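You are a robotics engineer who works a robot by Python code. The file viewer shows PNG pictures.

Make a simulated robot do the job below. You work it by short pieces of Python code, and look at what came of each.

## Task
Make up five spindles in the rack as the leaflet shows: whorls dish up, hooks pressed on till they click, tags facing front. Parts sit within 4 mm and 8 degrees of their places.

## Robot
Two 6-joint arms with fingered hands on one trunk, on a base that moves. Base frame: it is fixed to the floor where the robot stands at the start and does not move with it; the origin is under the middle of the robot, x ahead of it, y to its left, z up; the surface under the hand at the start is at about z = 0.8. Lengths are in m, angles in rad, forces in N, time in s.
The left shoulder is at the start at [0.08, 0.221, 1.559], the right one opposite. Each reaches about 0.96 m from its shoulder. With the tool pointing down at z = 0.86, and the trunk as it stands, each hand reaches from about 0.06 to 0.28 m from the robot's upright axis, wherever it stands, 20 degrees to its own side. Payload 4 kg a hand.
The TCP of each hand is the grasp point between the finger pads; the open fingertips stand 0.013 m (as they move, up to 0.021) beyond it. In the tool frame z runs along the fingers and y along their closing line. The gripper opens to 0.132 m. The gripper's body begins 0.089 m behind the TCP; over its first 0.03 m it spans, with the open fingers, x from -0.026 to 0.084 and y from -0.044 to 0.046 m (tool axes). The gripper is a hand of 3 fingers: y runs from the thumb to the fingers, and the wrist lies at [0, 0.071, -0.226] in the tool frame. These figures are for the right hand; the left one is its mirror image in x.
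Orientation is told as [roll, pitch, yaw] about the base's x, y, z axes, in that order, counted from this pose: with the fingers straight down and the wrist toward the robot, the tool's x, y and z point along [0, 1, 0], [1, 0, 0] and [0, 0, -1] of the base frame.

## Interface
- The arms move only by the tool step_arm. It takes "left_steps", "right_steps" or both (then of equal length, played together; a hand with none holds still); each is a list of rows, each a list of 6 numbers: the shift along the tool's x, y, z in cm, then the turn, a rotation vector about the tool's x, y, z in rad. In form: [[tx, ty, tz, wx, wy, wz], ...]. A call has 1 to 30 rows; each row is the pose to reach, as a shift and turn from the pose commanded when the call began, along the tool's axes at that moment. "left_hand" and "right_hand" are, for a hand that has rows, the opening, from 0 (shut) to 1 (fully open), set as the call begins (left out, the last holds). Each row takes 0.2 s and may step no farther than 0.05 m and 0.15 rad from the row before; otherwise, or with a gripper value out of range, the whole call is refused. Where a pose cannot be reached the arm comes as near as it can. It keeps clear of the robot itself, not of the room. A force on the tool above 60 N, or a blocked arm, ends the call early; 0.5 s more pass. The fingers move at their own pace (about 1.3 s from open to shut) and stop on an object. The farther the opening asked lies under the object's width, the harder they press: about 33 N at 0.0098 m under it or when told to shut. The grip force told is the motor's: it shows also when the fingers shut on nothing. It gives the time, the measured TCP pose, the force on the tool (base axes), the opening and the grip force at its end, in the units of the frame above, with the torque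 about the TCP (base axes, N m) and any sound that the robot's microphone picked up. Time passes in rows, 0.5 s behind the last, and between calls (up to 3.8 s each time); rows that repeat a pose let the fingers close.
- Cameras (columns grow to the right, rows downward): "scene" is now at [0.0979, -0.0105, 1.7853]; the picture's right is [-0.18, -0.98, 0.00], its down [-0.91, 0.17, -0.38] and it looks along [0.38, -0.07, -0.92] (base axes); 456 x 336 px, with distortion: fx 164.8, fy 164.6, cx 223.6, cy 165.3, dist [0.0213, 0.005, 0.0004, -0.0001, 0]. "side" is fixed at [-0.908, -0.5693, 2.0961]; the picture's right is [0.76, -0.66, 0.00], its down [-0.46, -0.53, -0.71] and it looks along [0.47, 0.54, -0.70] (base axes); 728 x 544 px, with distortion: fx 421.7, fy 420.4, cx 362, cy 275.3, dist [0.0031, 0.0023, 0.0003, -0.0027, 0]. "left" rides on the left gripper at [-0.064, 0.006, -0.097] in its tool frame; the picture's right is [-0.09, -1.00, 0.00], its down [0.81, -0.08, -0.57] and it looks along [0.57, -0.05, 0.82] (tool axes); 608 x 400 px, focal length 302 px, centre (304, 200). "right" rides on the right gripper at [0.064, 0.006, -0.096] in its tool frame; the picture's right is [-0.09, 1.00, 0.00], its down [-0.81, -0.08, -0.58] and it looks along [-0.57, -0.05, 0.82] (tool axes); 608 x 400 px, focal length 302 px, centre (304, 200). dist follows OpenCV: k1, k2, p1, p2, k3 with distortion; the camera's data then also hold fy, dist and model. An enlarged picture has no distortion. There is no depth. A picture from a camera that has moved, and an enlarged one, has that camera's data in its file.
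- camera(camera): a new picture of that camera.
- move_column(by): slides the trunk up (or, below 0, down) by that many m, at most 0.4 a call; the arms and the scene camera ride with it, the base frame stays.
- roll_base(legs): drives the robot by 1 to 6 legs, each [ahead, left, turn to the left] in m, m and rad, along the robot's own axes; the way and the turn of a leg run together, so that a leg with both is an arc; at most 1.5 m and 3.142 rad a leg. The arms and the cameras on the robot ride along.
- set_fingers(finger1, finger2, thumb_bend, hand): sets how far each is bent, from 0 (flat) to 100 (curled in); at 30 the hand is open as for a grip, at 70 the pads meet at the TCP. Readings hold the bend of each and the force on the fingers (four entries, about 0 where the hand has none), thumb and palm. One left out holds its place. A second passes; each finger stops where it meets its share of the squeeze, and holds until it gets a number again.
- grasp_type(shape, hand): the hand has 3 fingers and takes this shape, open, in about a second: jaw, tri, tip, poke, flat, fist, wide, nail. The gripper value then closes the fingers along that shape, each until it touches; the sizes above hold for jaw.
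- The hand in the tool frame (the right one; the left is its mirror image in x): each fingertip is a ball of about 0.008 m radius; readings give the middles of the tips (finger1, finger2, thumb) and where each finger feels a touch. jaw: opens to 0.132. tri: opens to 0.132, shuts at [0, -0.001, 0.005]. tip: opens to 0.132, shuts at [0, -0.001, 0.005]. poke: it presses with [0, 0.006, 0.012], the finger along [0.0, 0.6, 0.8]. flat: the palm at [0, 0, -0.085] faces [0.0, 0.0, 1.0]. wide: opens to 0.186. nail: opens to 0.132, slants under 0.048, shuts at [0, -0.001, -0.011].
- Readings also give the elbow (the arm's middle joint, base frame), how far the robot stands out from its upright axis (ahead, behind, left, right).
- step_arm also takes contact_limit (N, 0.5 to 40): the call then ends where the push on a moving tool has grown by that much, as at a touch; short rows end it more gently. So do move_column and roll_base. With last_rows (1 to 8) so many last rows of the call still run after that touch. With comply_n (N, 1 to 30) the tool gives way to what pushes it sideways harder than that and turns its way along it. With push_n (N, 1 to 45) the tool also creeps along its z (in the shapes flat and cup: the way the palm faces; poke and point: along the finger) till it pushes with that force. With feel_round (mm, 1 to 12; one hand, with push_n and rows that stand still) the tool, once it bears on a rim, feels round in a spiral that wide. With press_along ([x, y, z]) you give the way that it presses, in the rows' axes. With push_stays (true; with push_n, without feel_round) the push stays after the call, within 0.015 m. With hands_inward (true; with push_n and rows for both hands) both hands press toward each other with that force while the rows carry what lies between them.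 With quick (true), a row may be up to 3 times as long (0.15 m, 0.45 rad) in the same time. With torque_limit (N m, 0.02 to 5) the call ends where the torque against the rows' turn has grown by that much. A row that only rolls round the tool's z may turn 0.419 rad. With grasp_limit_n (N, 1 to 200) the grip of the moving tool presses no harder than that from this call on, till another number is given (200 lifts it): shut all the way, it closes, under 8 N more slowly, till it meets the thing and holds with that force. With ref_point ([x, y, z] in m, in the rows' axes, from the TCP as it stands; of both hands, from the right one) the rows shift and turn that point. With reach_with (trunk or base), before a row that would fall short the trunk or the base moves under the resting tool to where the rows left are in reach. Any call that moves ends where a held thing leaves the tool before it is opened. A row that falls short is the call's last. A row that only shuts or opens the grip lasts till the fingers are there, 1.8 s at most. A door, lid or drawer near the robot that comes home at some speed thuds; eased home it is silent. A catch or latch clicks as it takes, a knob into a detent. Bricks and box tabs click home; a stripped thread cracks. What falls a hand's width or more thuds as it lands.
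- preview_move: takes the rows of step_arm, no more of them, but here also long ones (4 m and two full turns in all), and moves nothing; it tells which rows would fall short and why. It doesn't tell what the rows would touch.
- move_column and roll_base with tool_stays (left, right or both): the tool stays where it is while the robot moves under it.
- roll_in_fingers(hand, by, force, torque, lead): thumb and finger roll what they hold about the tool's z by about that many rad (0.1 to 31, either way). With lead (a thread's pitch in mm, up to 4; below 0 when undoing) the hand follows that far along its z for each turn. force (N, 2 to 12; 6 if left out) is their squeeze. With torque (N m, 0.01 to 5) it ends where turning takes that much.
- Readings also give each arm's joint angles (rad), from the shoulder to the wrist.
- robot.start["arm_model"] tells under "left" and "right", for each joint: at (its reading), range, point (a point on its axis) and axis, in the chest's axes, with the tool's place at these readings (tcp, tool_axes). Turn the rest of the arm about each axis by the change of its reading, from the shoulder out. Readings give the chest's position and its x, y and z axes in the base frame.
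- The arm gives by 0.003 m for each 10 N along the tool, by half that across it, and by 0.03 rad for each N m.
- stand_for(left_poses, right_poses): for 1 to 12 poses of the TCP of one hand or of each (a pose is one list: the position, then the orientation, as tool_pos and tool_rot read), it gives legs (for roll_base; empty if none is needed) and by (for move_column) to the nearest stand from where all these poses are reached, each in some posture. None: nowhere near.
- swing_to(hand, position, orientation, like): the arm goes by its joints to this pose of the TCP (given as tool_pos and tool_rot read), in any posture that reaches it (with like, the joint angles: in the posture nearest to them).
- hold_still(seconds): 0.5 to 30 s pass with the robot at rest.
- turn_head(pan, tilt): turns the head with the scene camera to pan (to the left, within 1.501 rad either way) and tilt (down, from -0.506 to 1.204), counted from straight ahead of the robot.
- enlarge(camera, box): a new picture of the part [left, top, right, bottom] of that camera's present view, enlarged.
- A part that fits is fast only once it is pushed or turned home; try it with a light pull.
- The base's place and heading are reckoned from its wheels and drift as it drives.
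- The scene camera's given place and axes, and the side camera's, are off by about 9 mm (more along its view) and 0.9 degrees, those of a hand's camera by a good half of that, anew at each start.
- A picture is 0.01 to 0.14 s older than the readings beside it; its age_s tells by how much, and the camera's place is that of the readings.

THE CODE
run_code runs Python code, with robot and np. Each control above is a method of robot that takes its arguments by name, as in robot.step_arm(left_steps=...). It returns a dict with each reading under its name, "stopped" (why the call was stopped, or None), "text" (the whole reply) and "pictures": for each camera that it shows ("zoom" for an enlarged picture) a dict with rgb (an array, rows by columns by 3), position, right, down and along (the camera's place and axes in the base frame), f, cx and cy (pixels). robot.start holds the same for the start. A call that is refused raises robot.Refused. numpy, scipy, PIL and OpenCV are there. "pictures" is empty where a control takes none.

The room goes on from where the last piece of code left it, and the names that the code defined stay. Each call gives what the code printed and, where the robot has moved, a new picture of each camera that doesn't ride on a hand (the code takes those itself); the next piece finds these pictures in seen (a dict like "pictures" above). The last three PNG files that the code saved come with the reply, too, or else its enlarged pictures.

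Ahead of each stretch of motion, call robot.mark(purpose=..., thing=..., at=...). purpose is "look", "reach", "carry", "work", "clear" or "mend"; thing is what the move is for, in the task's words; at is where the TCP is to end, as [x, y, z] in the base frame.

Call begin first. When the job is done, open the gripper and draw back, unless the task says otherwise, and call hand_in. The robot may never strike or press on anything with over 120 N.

Request:
begin()

```text
The code runs in /workdir/runs/start0.
clock: 0.0
left_tool_pos: [0.5686, 0.3991, 0.9421]
left_tool_rot: [0.002, 0.001, 0.0]
left_force: [-0.2, -0.7, 0.7]
left_wrist_torque: [-0.01, 0.03, -0.02]
left_finger_gap: 0.1321
left_grip_force: 0.0
left_shape: jaw
left_bend: [30.0, 30.0, 30.0]
left_finger forces: [0.0, 0.0, 0.0, 0.1, 0.0, 0.1]
left_fingertips: [[-0.012, 0.0734, 0.0044], [0.0122, 0.0747, 0.0041], [-0.0003, -0.0753, 0.0038]]
left_joint angles: [0.311, 0.656, 0.0, 0.688, -0.216, -2.005, -0.333]
left_elbow: [0.3262, 0.301, 1.2843]
right_tool_pos: [0.6011, -0.22, 0.9433]
right_tool_rot: [0.0, 0.003, 0.0]
right_force: [-0.7, -0.3, 0.2]
right_wrist_torque: [0.04, -0.04, 0.0]
right_finger_gap: 0.1318
right_grip_force: 0.0
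right_shape: jaw
right_bend: [30.0, 30.0, 30.0]
right_finger forces: [0.0, 0.0, 0.0, 0.1, 0.0, 0.1]
right_fingertips: [[0.012, 0.074, 0.0048], [-0.0123, 0.0751, 0.0055], [-0.0007, -0.0748, 0.0041]]
right_joint angles: [0.0, 0.675, 0.0, 0.651, 0.0, -2.023, 0.0]
right_elbow: [0.3437, -0.2197, 1.2898]
trunk travel left (down, up): [-0.811, 0.029]
robot x, y, heading: [-0.0023, -0.0028, -0.002]
stands out: [0.726, 0.29, 0.449, 0.292]
chest position: [0.0055, 0.0008, 1.5589]
chest axes: [[1.0, 0.0, -0.0035], [0.0, 1.0, -0.0005], [0.0035, 0.0005, 1.0]]
head pan, tilt: [-0.182, 1.175]
at 0 s; pictures: scene, side
```

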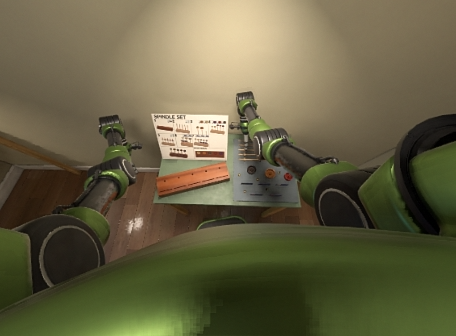

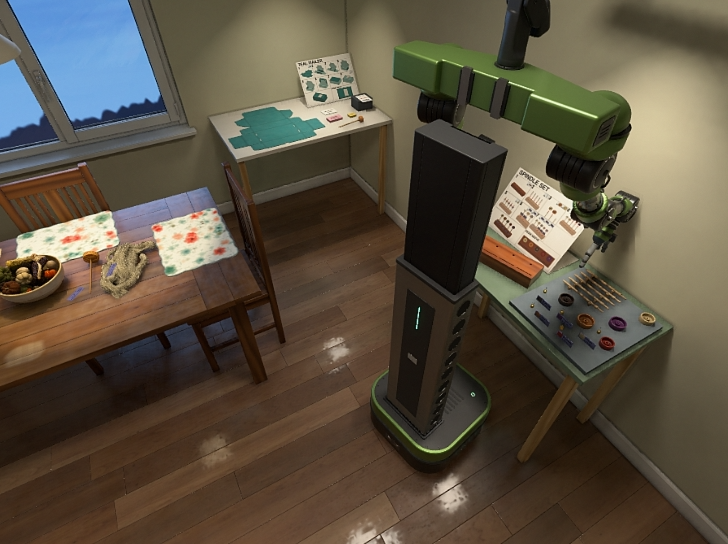

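```python
from PIL import Image
import numpy as np, cv2
def save(p,name): Image.fromarray(np.asarray(p['rgb']).astype(np.uint8)).save(name)
print(robot.start.keys())
print(robot.start['arm_model'])
r=robot.enlarge(camera='scene',box=[148,106,232,166]); z1=r['pictures']['zoom']; save(z1,'leaf.png'); print(r['text'])
r=robot.enlarge(camera='scene',box=[225,135,305,210]); z2=r['pictures']['zoom']; save(z2,'parts.png')
r=robot.enlarge(camera='side',box=[485,160,595,275]); z3=r['pictures']['zoom']; save(z3,'leaf_side.png')
print(z1['rgb'].shape,z2['rgb'].shape,z3['rgb'].shape)
```

```text
dict_keys(['stopped', 'text', 'clock', 'left_tool_pos', 'left_tool_rot', 'left_force', 'left_wrist_torque', 'left_finger_gap', 'left_grip_force', 'left_shape', 'left_bend', 'left_finger forces', 'left_fingertips', 'left_joint angles', 'left_elbow', 'right_tool_pos', 'right_tool_rot', 'right_force', 'right_wrist_torque', 'right_finger_gap', 'right_grip_force', 'right_shape', 'right_bend', 'right_finger forces', 'right_fingertips', 'right_joint angles', 'right_elbow', 'trunk travel left (down, up)', 'robot x, y, heading', 'stands out', 'chest position', 'chest axes', 'head pan, tilt', 'pictures', 'arm_model'])
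{'left': {'at': [0.30997, 0.65589, 0.0, 0.68714, -0.21729, -2.00573, -0.33371], 'range': [[-1.8675, 1.8675], [-1.15192, 2.16421], [0.0, 0.0], [0.03491, 2.56563], [-2.86234, 2.86234], [-2.00713, 2.00713], [-3.00197, 3.00197]], 'point': [[0.0742, 0.22, 0.1041], [0.0746, 0.2201, 0.0005], [0.1402, 0.241, -0.0884], [0.322, 0.2991, -0.2726], [0.4156, 0.3291, -0.334], [0.6315, 0.3982, -0.3857], [0.5868, 0.3982, -0.4396]], 'axis': [[-0.0035, -0.0005, 1.0], [0.3051, -0.9523, 0.0006], [0.0, 0.0, 0.0], [0.3051, -0.9523, 0.0006], [-0.9285, -0.2973, 0.2224], [0.2523, -0.9447, -0.2096], [0.6383, -0.0003, 0.7698]], 'slides': [False, False, False, False, False, False, False], 'tcp': [0.5621, 0.3983, -0.6117], 'tool_axes': [[-0.0002, 1.0, 0.0005], [1.0, 0.0002, 0.0058], [0.0058, 0.0005, -1.0]]}, 'right': {'at': [0.0, 0.67632, 0.0, 0.65101, 0.0, -2.02301, 0.00017], 'range': [[-1.8675, 1.8675], [-1.15192, 2.16421], [0.0, 0.0], [0.03491, 2.56563], [-2.86234, 2.86234], [-2.00713, 2.00713], [-3.00197, 3.00197]], 'point': [[0.0742, -0.2216, 0.1039], [0.0746, -0.2216, 0.0003], [0.1453, -0.2215, -0.0872], [0.3398, -0.2215, -0.2675], [0.4371, -0.2214, -0.3304], [0.663, -0.2214, -0.3857], [0.6183, -0.2214, -0.4395]], 'axis': [[0.0035, 0.0005, -1.0], [0.0, -1.0, -0.0005], [0.0, 0.0, 0.0], [0.0, -1.0, -0.0005], [0.9713, 0.0001, -0.2378], [0.0, -1.0, -0.0004], [-0.6383, 0.0003, -0.7698]], 'slides': [False, False, False, False, False, False, False], 'tcp': [0.5936, -0.2213, -0.6117], 'tool_axes': [[0.0001, 1.0, 0.0004], [1.0, -0.0001, 0.0058], [0.0058, 0.0004, -1.0]]}}
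5.46 times; it has an f, cx and cy of its own
(334, 456, 3) (334, 456, 3) (543, 728, 3)
at 0 s; pictures: leaf.png, parts.png, leaf_side.png
```

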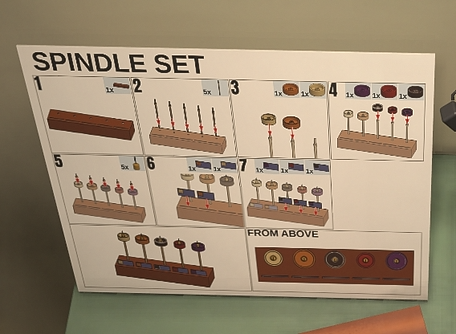

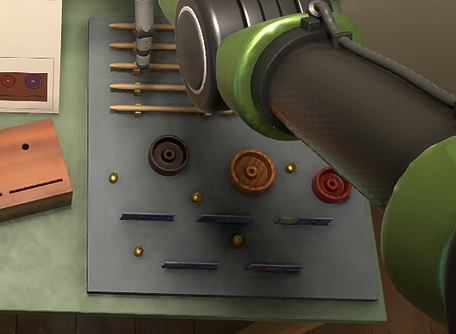

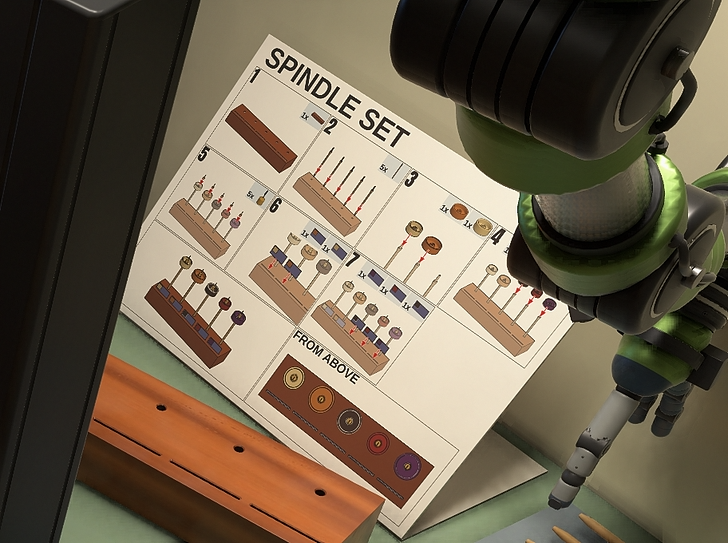

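```python
r=robot.enlarge(camera='side',box=[505,250,670,375]); z=r['pictures']['zoom']; save(z,'parts_side.png'); print(r['text'])
r=robot.camera(camera='right'); pr=r['pictures']['right']; save(pr,'r.png'); print({k:v for k,v in pr.items() if k!='rgb'})
r=robot.camera(camera='left'); pl=r['pictures']['left']; save(pl,'l.png')
print({k:v for k,v in robot.start['pictures']['scene'].items() if k!='rgb'})
print({k:v for k,v in robot.start['pictures']['side'].items() if k!='rgb'})
print({k:v for k,v in z.items() if k!='rgb'})
```

```text
4.32 times; it has an f, cx and cy of its own
{'position': array([ 0.6061, -0.1562,  1.0397]), 'right': array([ 0.9958, -0.0919, -0.0014]), 'down': array([-0.0743, -0.8141,  0.576 ]), 'along': array([-0.0541, -0.5734, -0.8175]), 'f': 302.1, 'cx': 304.0, 'cy': 200.0, 'age_s': 0.083}
{'position': array([ 0.0979, -0.0105,  1.7853]), 'right': array([-0.1804, -0.9836,  0.0011]), 'down': array([-0.9089,  0.1663, -0.3825]), 'along': array([ 0.376, -0.07 , -0.924]), 'f': 164.8, 'cx': 223.6, 'cy': 165.3, 'fy': 164.6, 'dist': array([ 0.0213,  0.005 ,  0.0004, -0.0001,  0.    ]), 'model': 'radial', 'age_s': 0.079}
{'position': array([-0.908 , -0.5693,  2.0961]), 'right': array([ 0.7555, -0.6551,  0.    ]), 'down': array([-0.461 , -0.5316, -0.7105]), 'along': array([ 0.4655,  0.5368, -0.7037]), 'f': 421.7, 'cx': 362.0, 'cy': 275.3, 'fy': 420.4, 'dist': array([ 0.0031,  0.0023,  0.0003, -0.0027,  0.    ]), 'model': 'radial', 'age_s': 0.087}
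{'position': array([-0.908 , -0.5693,  2.0961]), 'right': array([ 0.7555, -0.6551,  0.    ]), 'down': array([-0.461 , -0.5316, -0.7105]), 'along': array([ 0.4655,  0.5368, -0.7037]), 'f': 1821.4, 'cx': -613.4, 'cy': 110.1, 'age_s': 0.087}
at 0 s; pictures: parts_side.png, r.png, l.png
```

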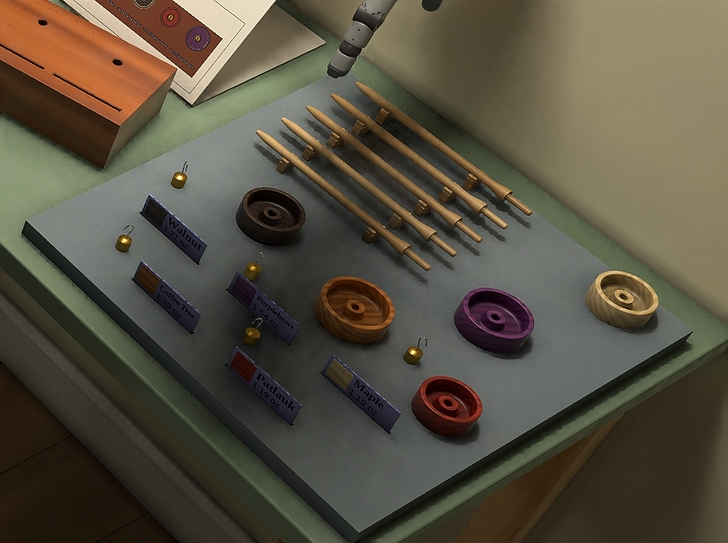

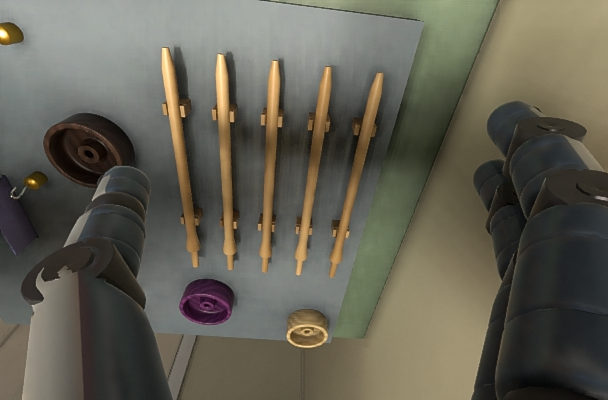

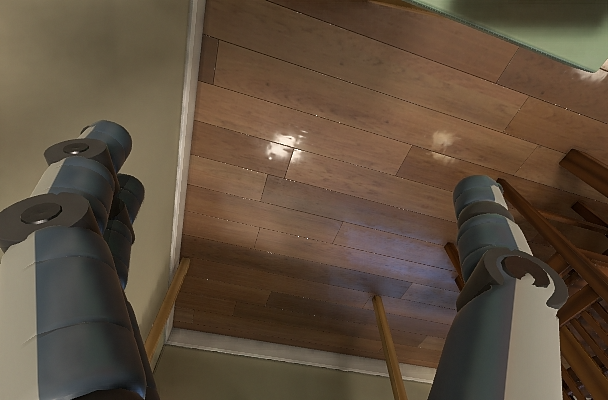

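```python
def up(p,name,box=None,k=2):
    im=Image.fromarray(np.asarray(p['rgb']).astype(np.uint8))
    if box: im=im.crop(box)
    im=im.resize((int(im.width*k),int(im.height*k)),Image.LANCZOS); im.save(name)
r=robot.enlarge(camera='scene',box=[150,112,190,142]); za=r['pictures']['zoom']; print(r['text']); up(za,'a.png')
r=robot.enlarge(camera='scene',box=[188,112,228,142]); zb=r['pictures']['zoom']; up(zb,'b.png')
r=robot.enlarge(camera='scene',box=[155,132,229,162]); zc=r['pictures']['zoom']; up(zc,'c.png',k=3)
```

```text
11.13 times; it has an f, cx and cy of its own
at 0 s; pictures: a.png, b.png, c.png
```

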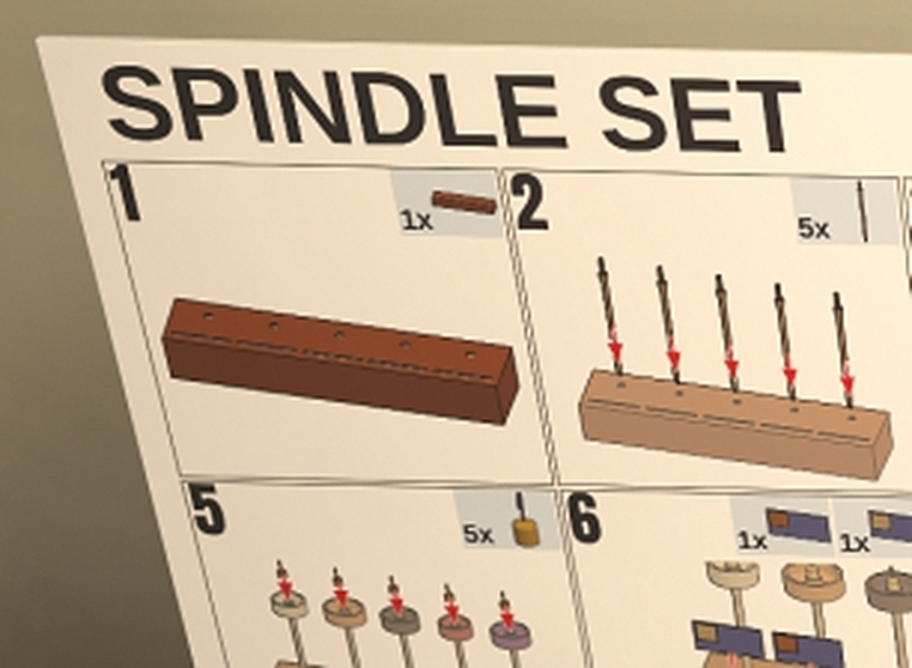

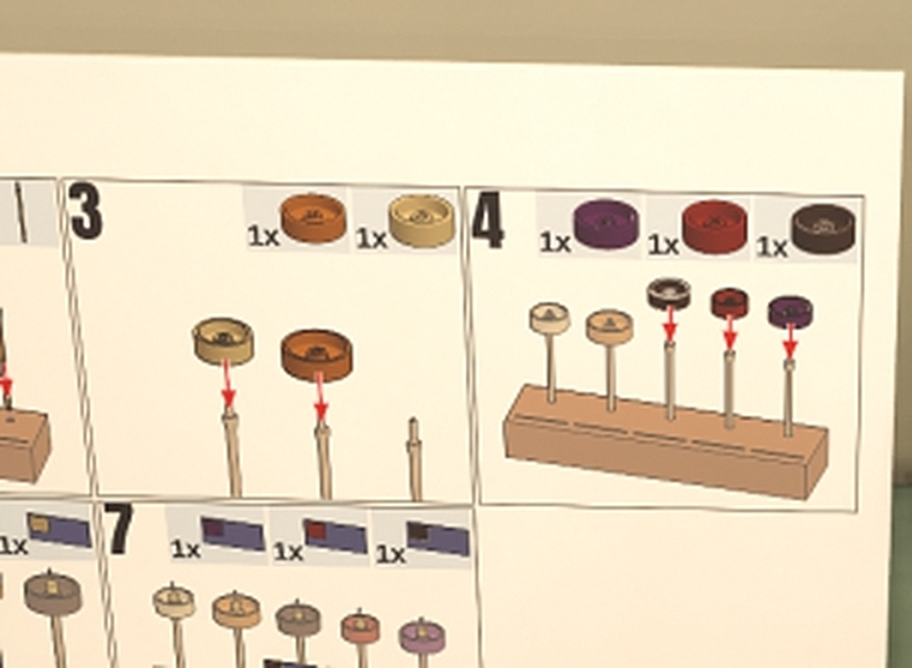

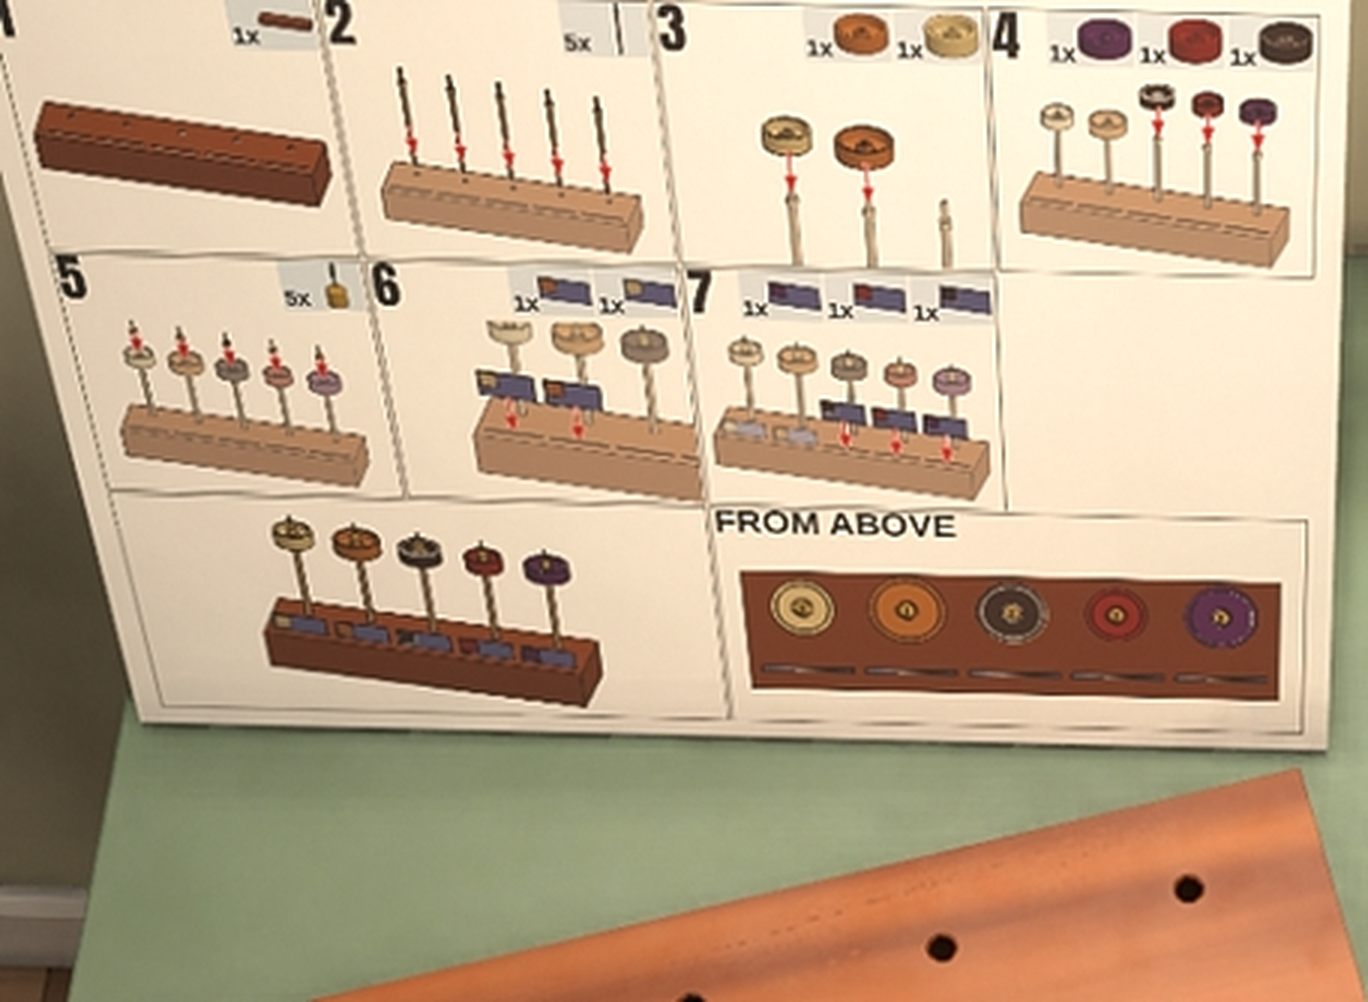

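```python
r=robot.enlarge(camera='side',box=[495,165,555,210]); za=r['pictures']['zoom']; print(r['text']); up(za,'a.png',k=1.5)
r=robot.enlarge(camera='side',box=[495,198,555,243]); za=r['pictures']['zoom']; up(za,'b.png',k=1.5)
r=robot.enlarge(camera='side',box=[520,215,590,268]); za=r['pictures']['zoom']; up(za,'c.png',k=1.5)
```

```text
12.01 times; it has an f, cx and cy of its own
at 0 s; pictures: a.png, b.png, c.png
```

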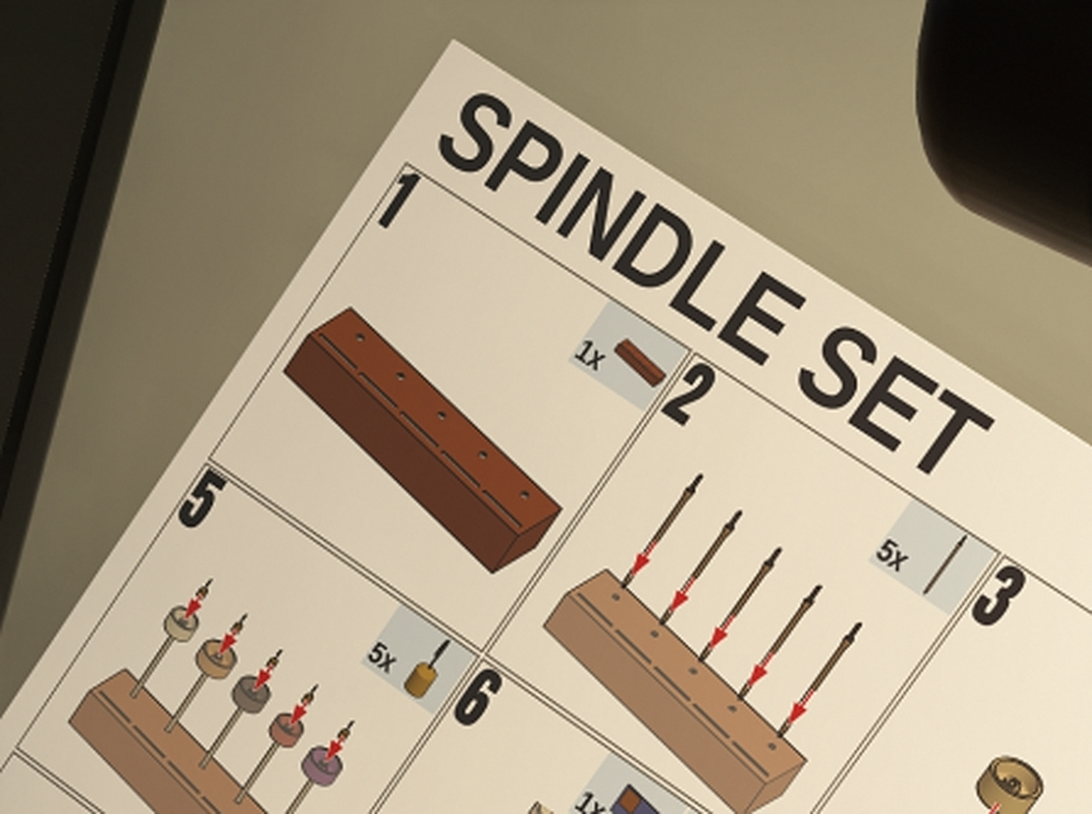

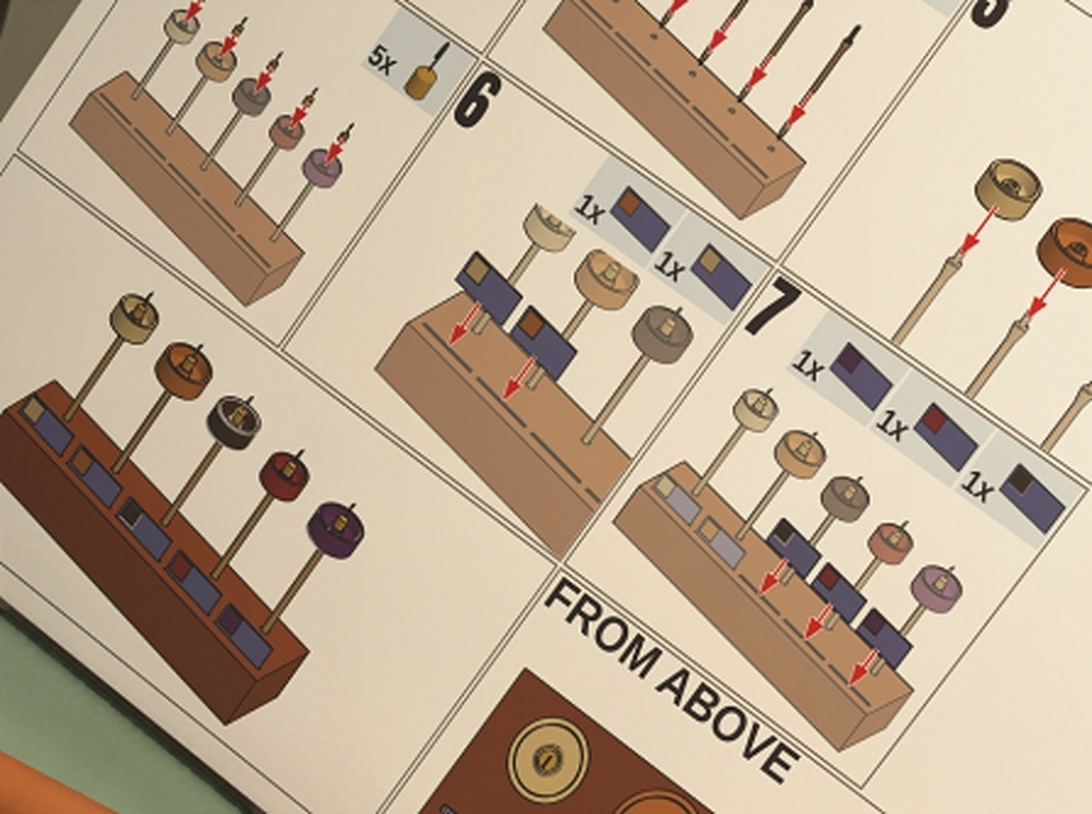

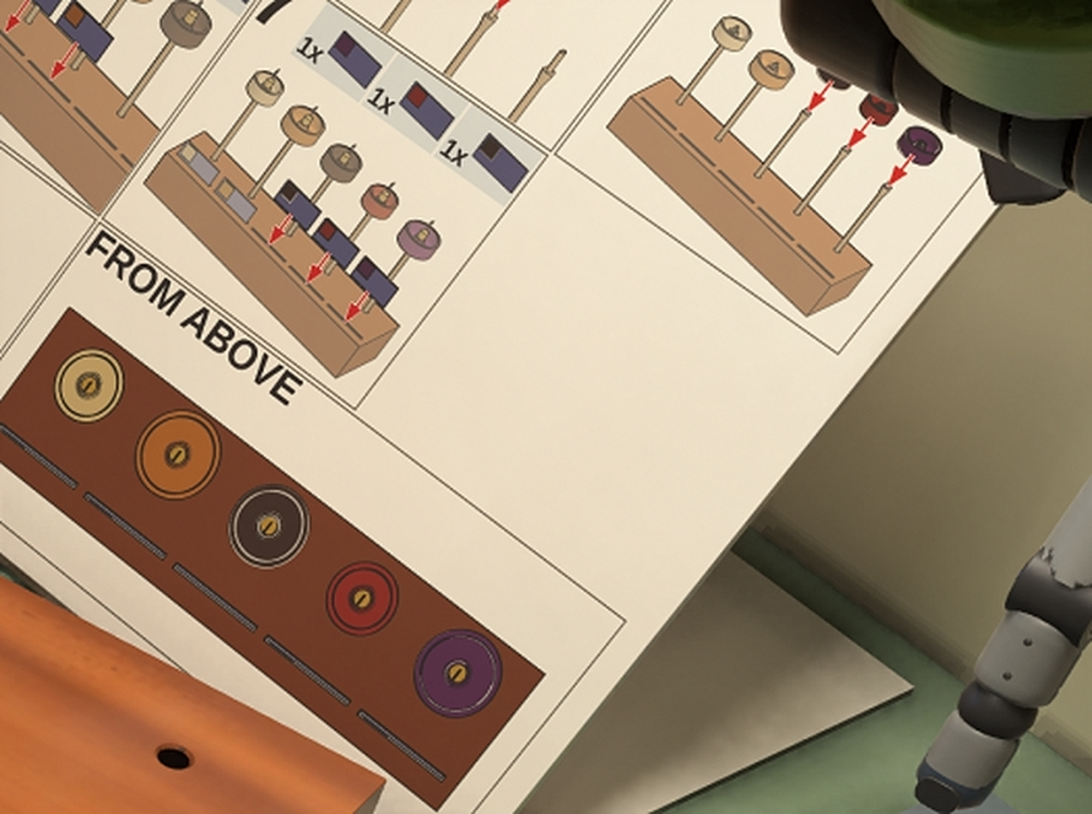

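```python
Z={}
def enl(cam,box,key,k=2):
    r=robot.enlarge(camera=cam,box=box); p=r['pictures']['zoom']; Z[key]=p; up(p,key+'.png',k=k); return p
enl('scene',[152,150,232,210],'rack_sc',k=3)
enl('scene',[228,140,304,197],'parts_sc',k=3)
enl('side',[465,225,565,300],'rack_sd',k=2)
```

```text
at 0 s; pictures: rack_sc.png, parts_sc.png, rack_sd.png
```

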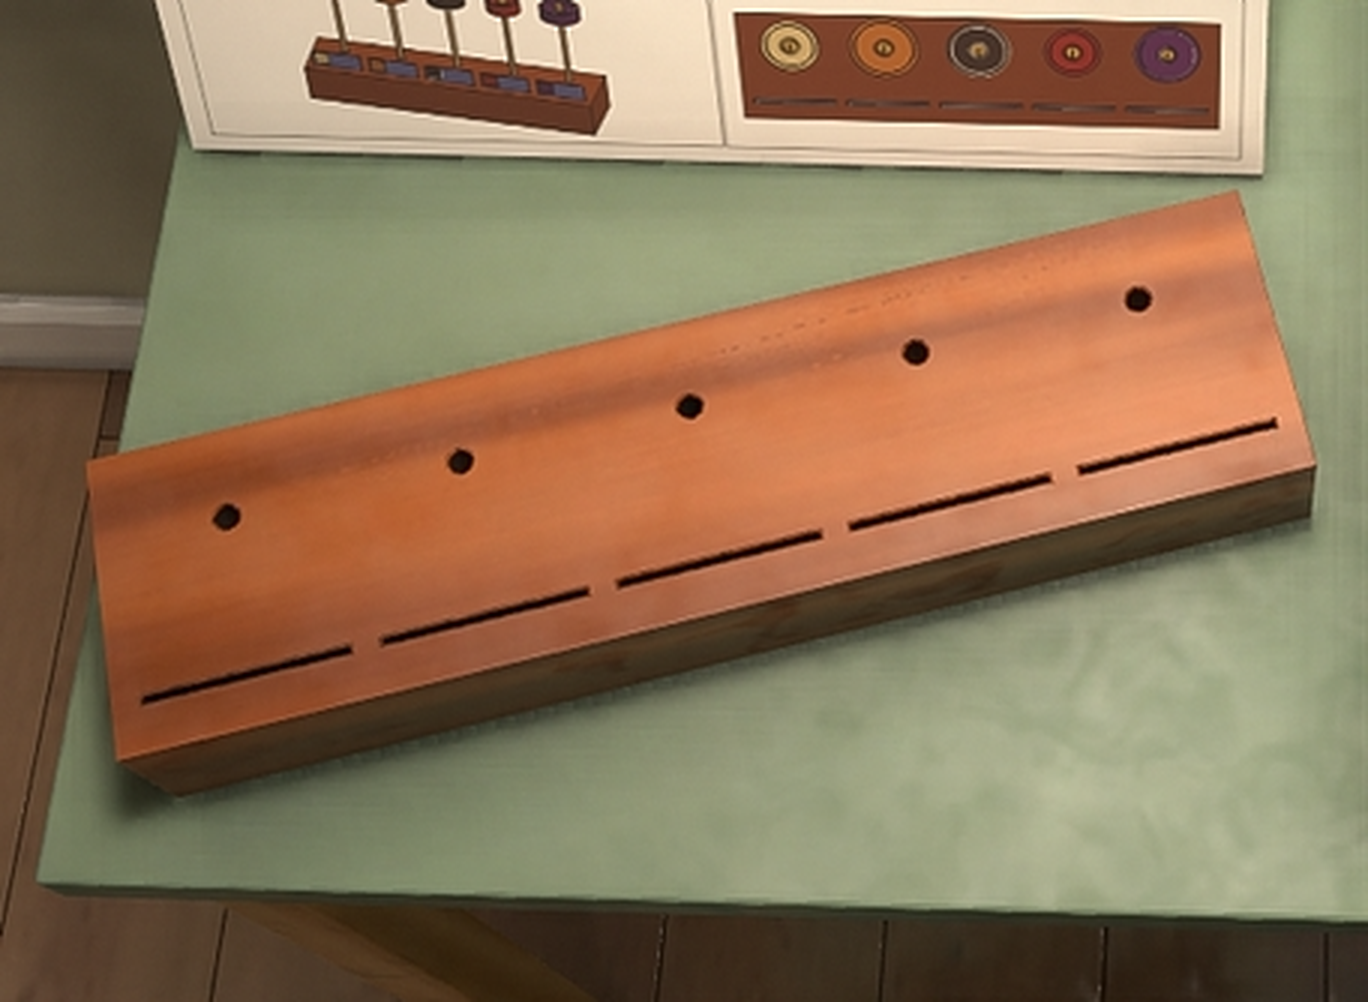

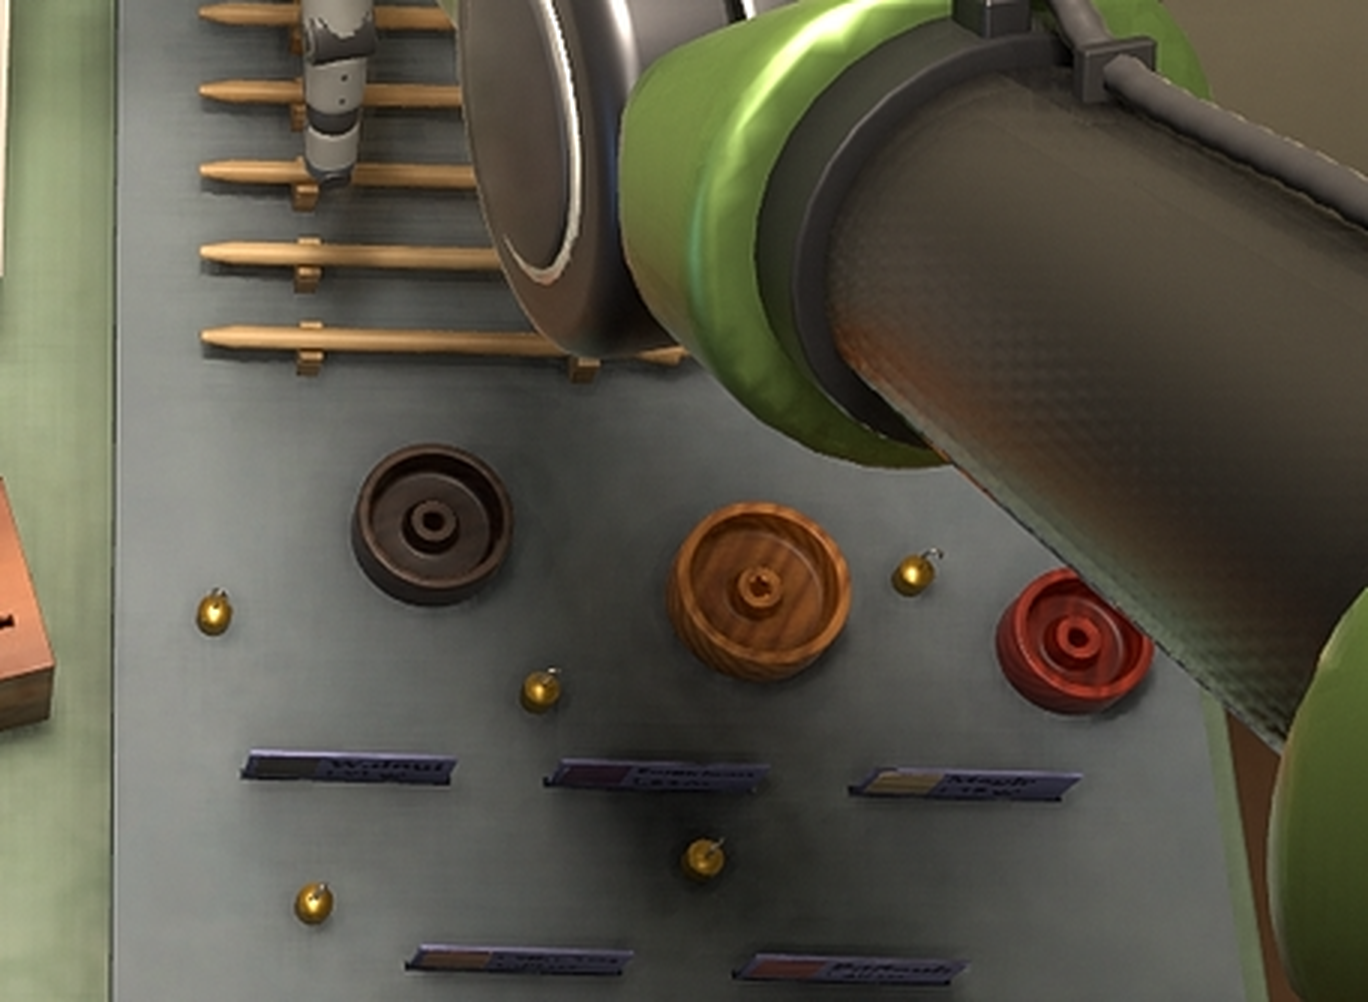

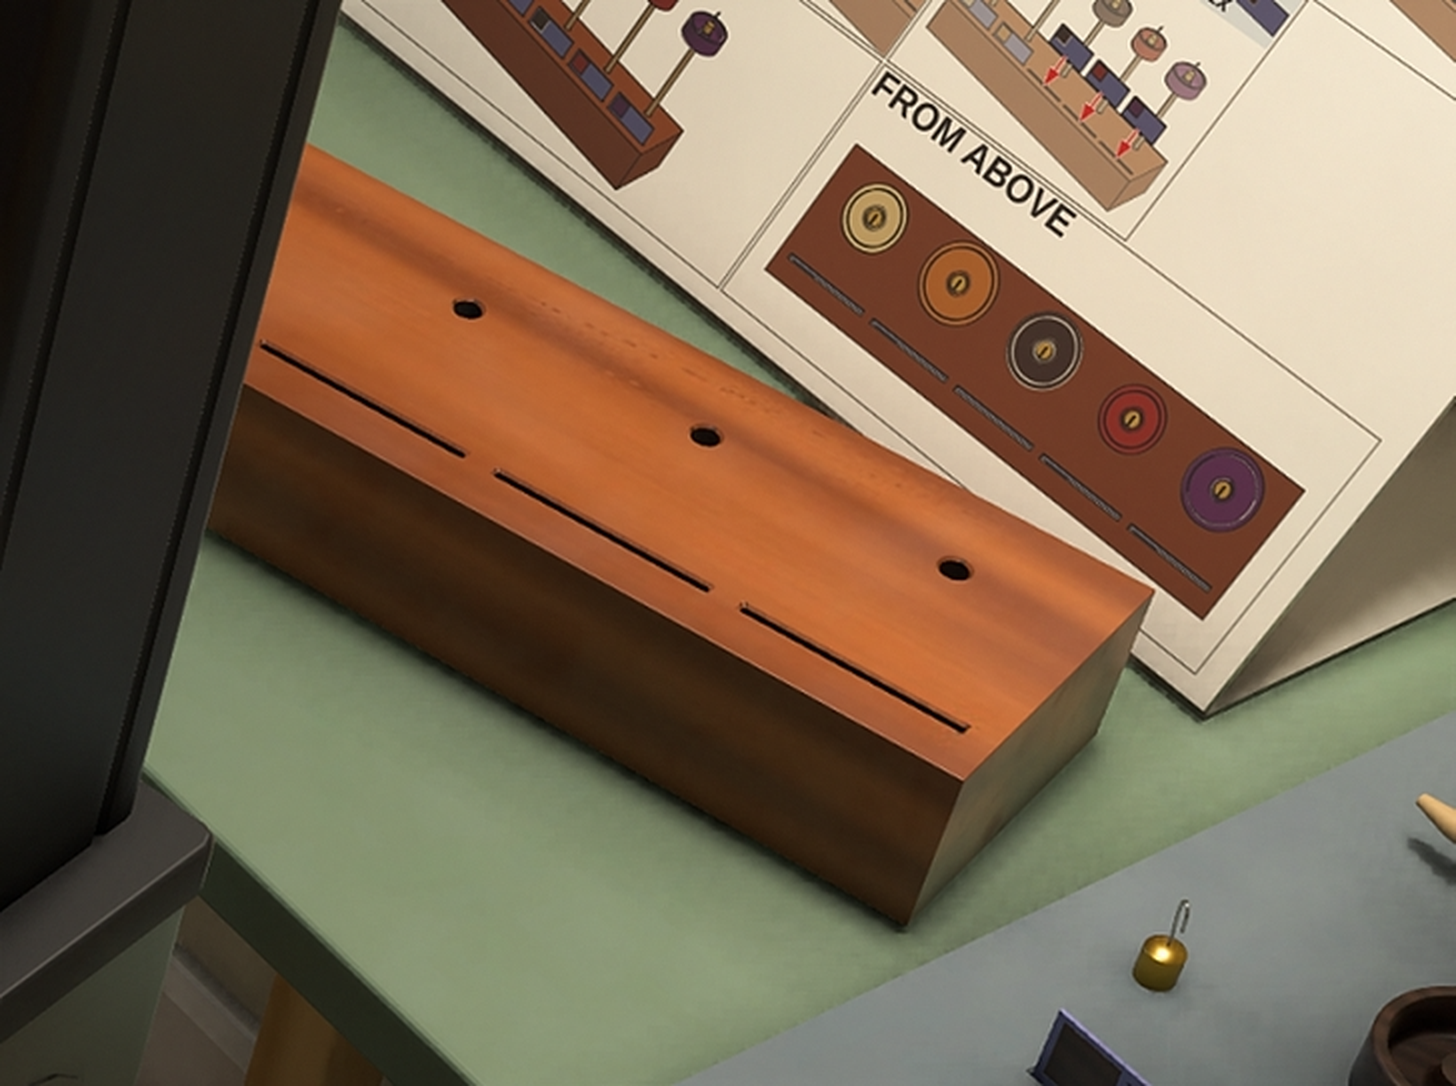

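```python
enl('side',[522,282,612,352],'tags_sd',k=2)
enl('side',[555,262,645,330],'shafts_sd',k=2)
enl('side',[580,290,670,358],'whorls_sd',k=2)
```

```text
at 0 s; pictures: tags_sd.png, shafts_sd.png, whorls_sd.png
```

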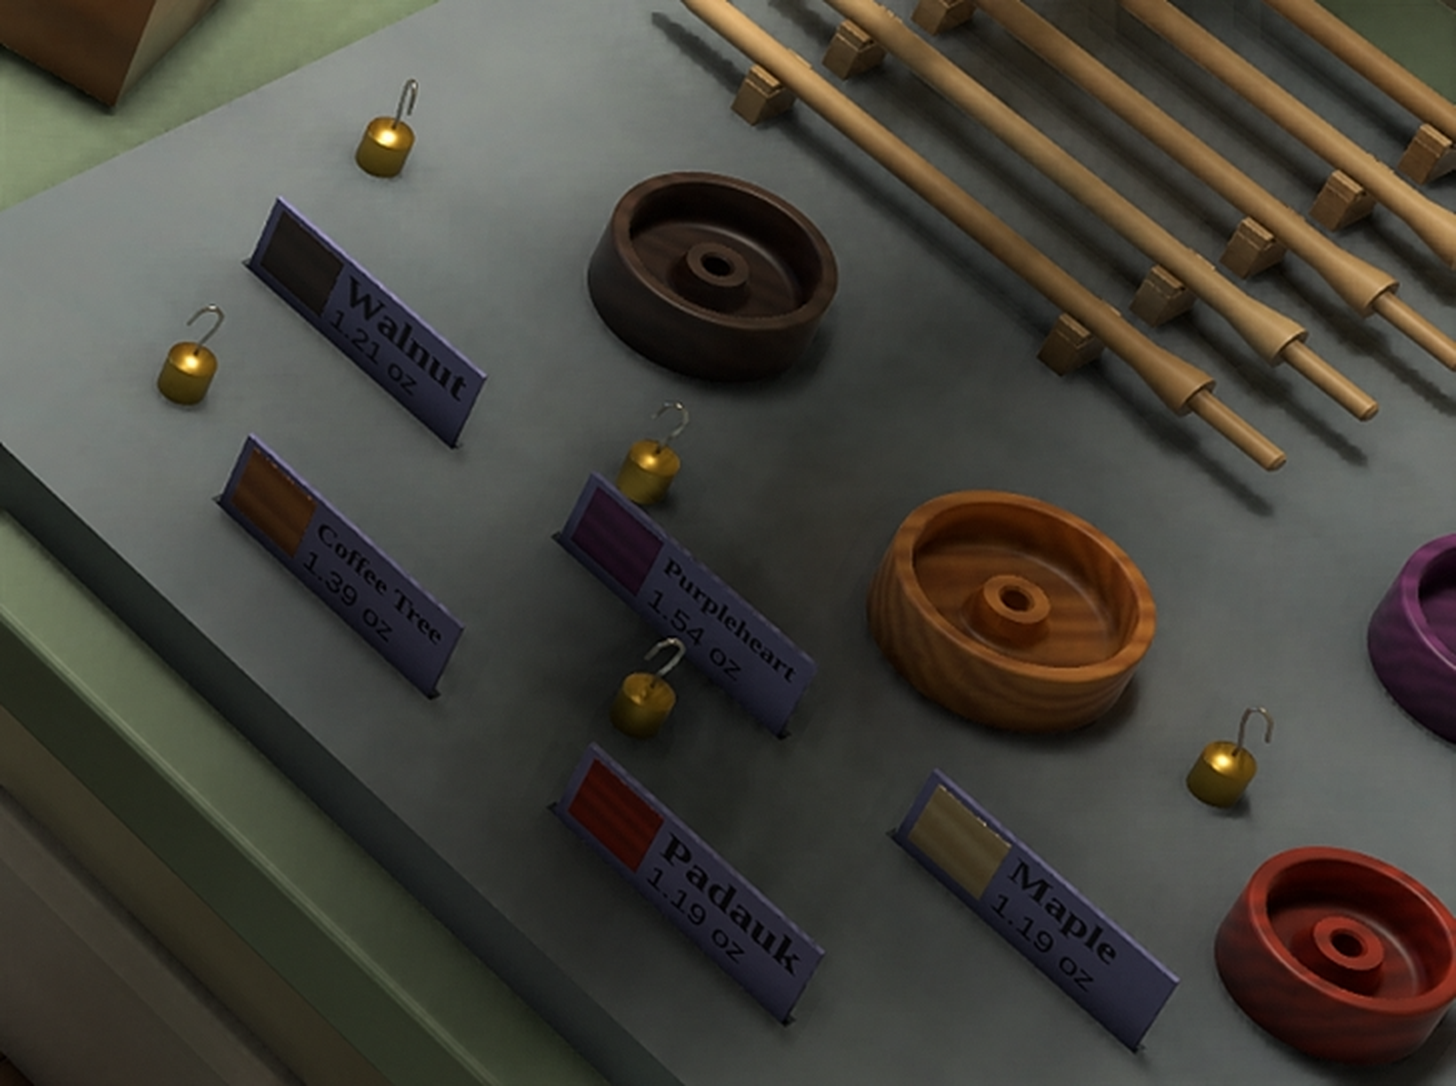

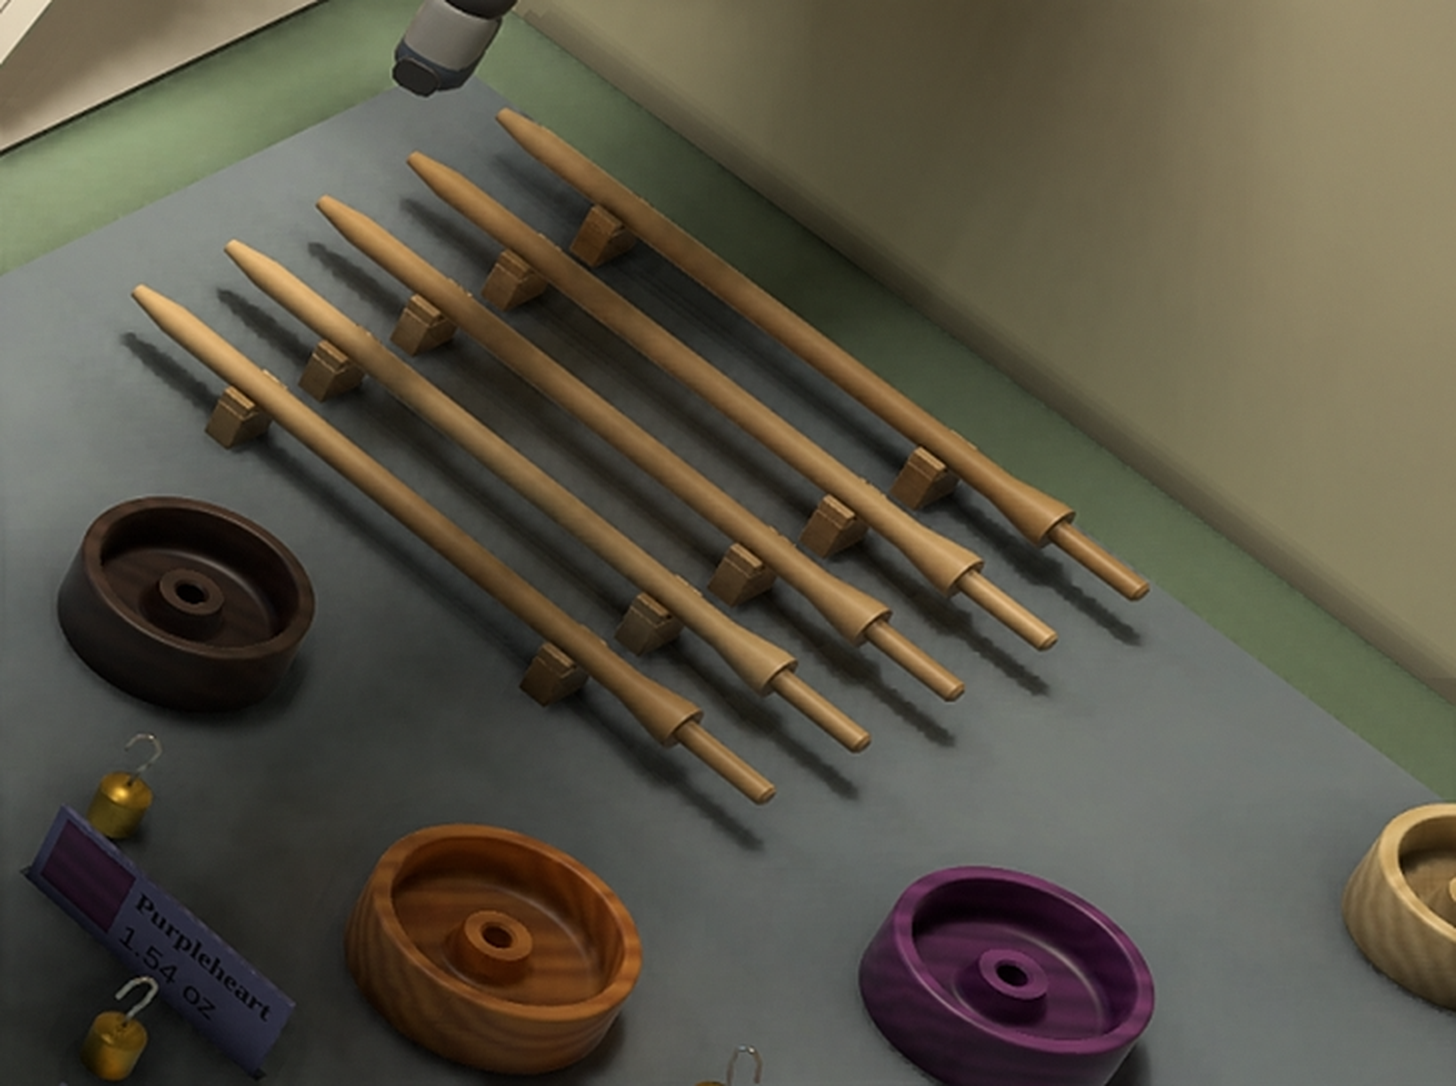

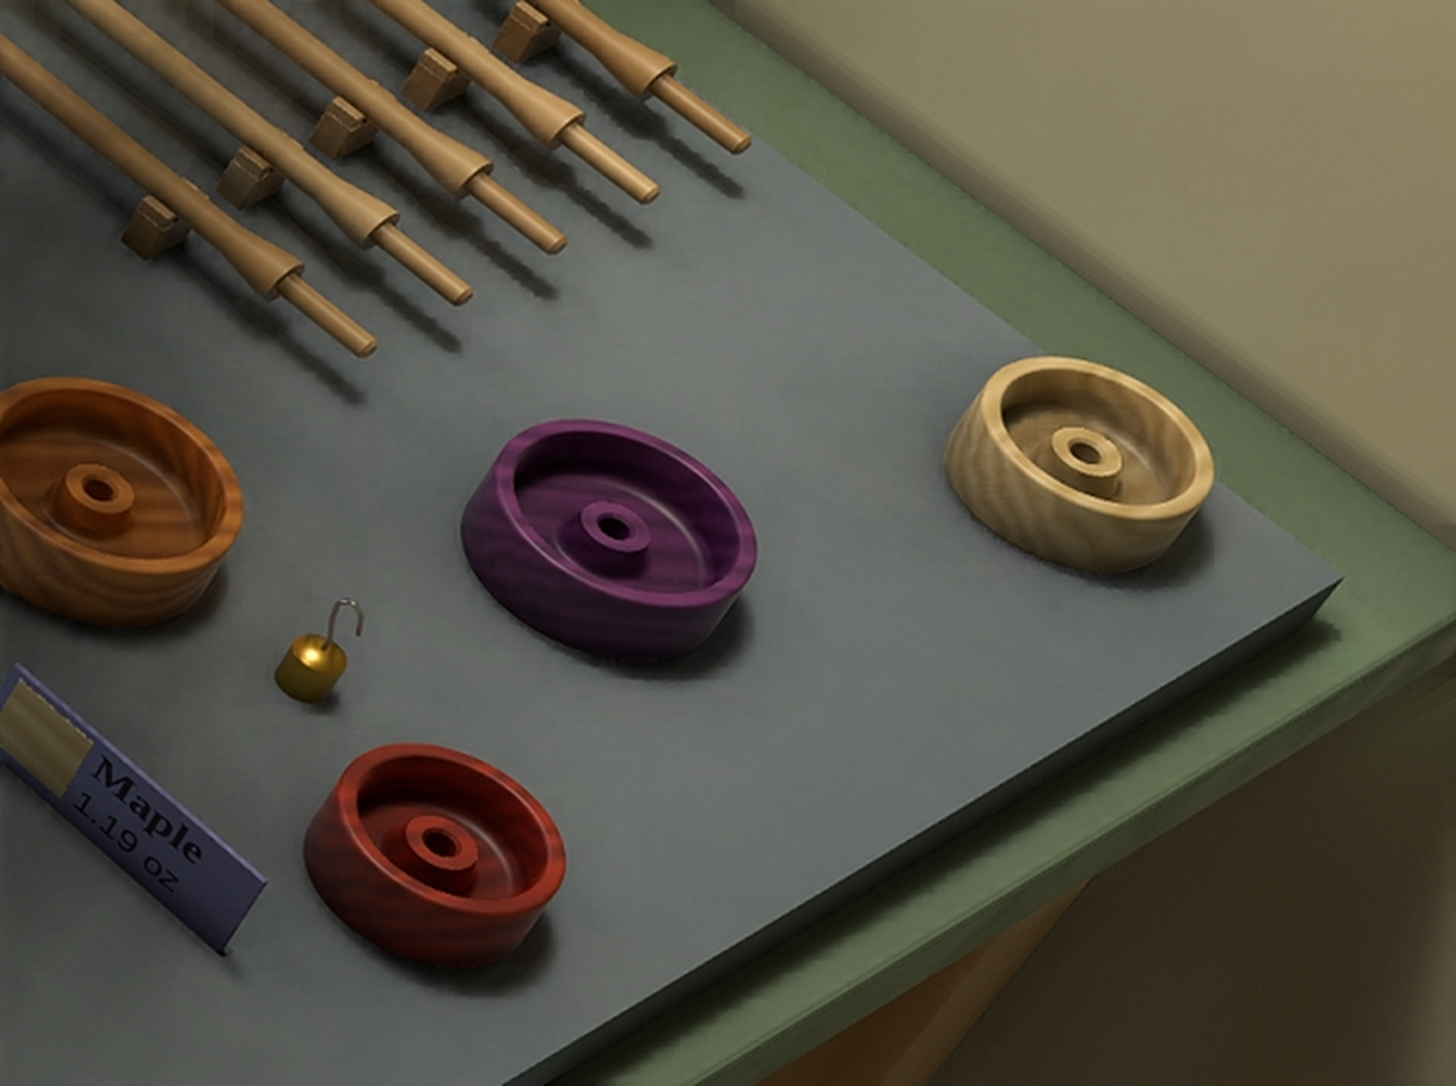

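```python
enl('right',[130,20,430,150],'r_top',k=2)
enl('right',[150,190,390,355],'r_bot',k=2)
enl('right',[0,10,240,260],'r_left',k=2)
for k in ['r_top','r_bot','r_left']: print(Z[k]['f'],Z[k]['cx'],Z[k]['cy'],Z[k]['rgb'].shape)
```

```text
612.3 352.6 405.3 (400, 608, 3)
732.4 386.4 24.2 (400, 608, 3)
483.4 486.4 304.0 (400, 608, 3)
at 0 s; pictures: r_top.png, r_bot.png, r_left.png
```

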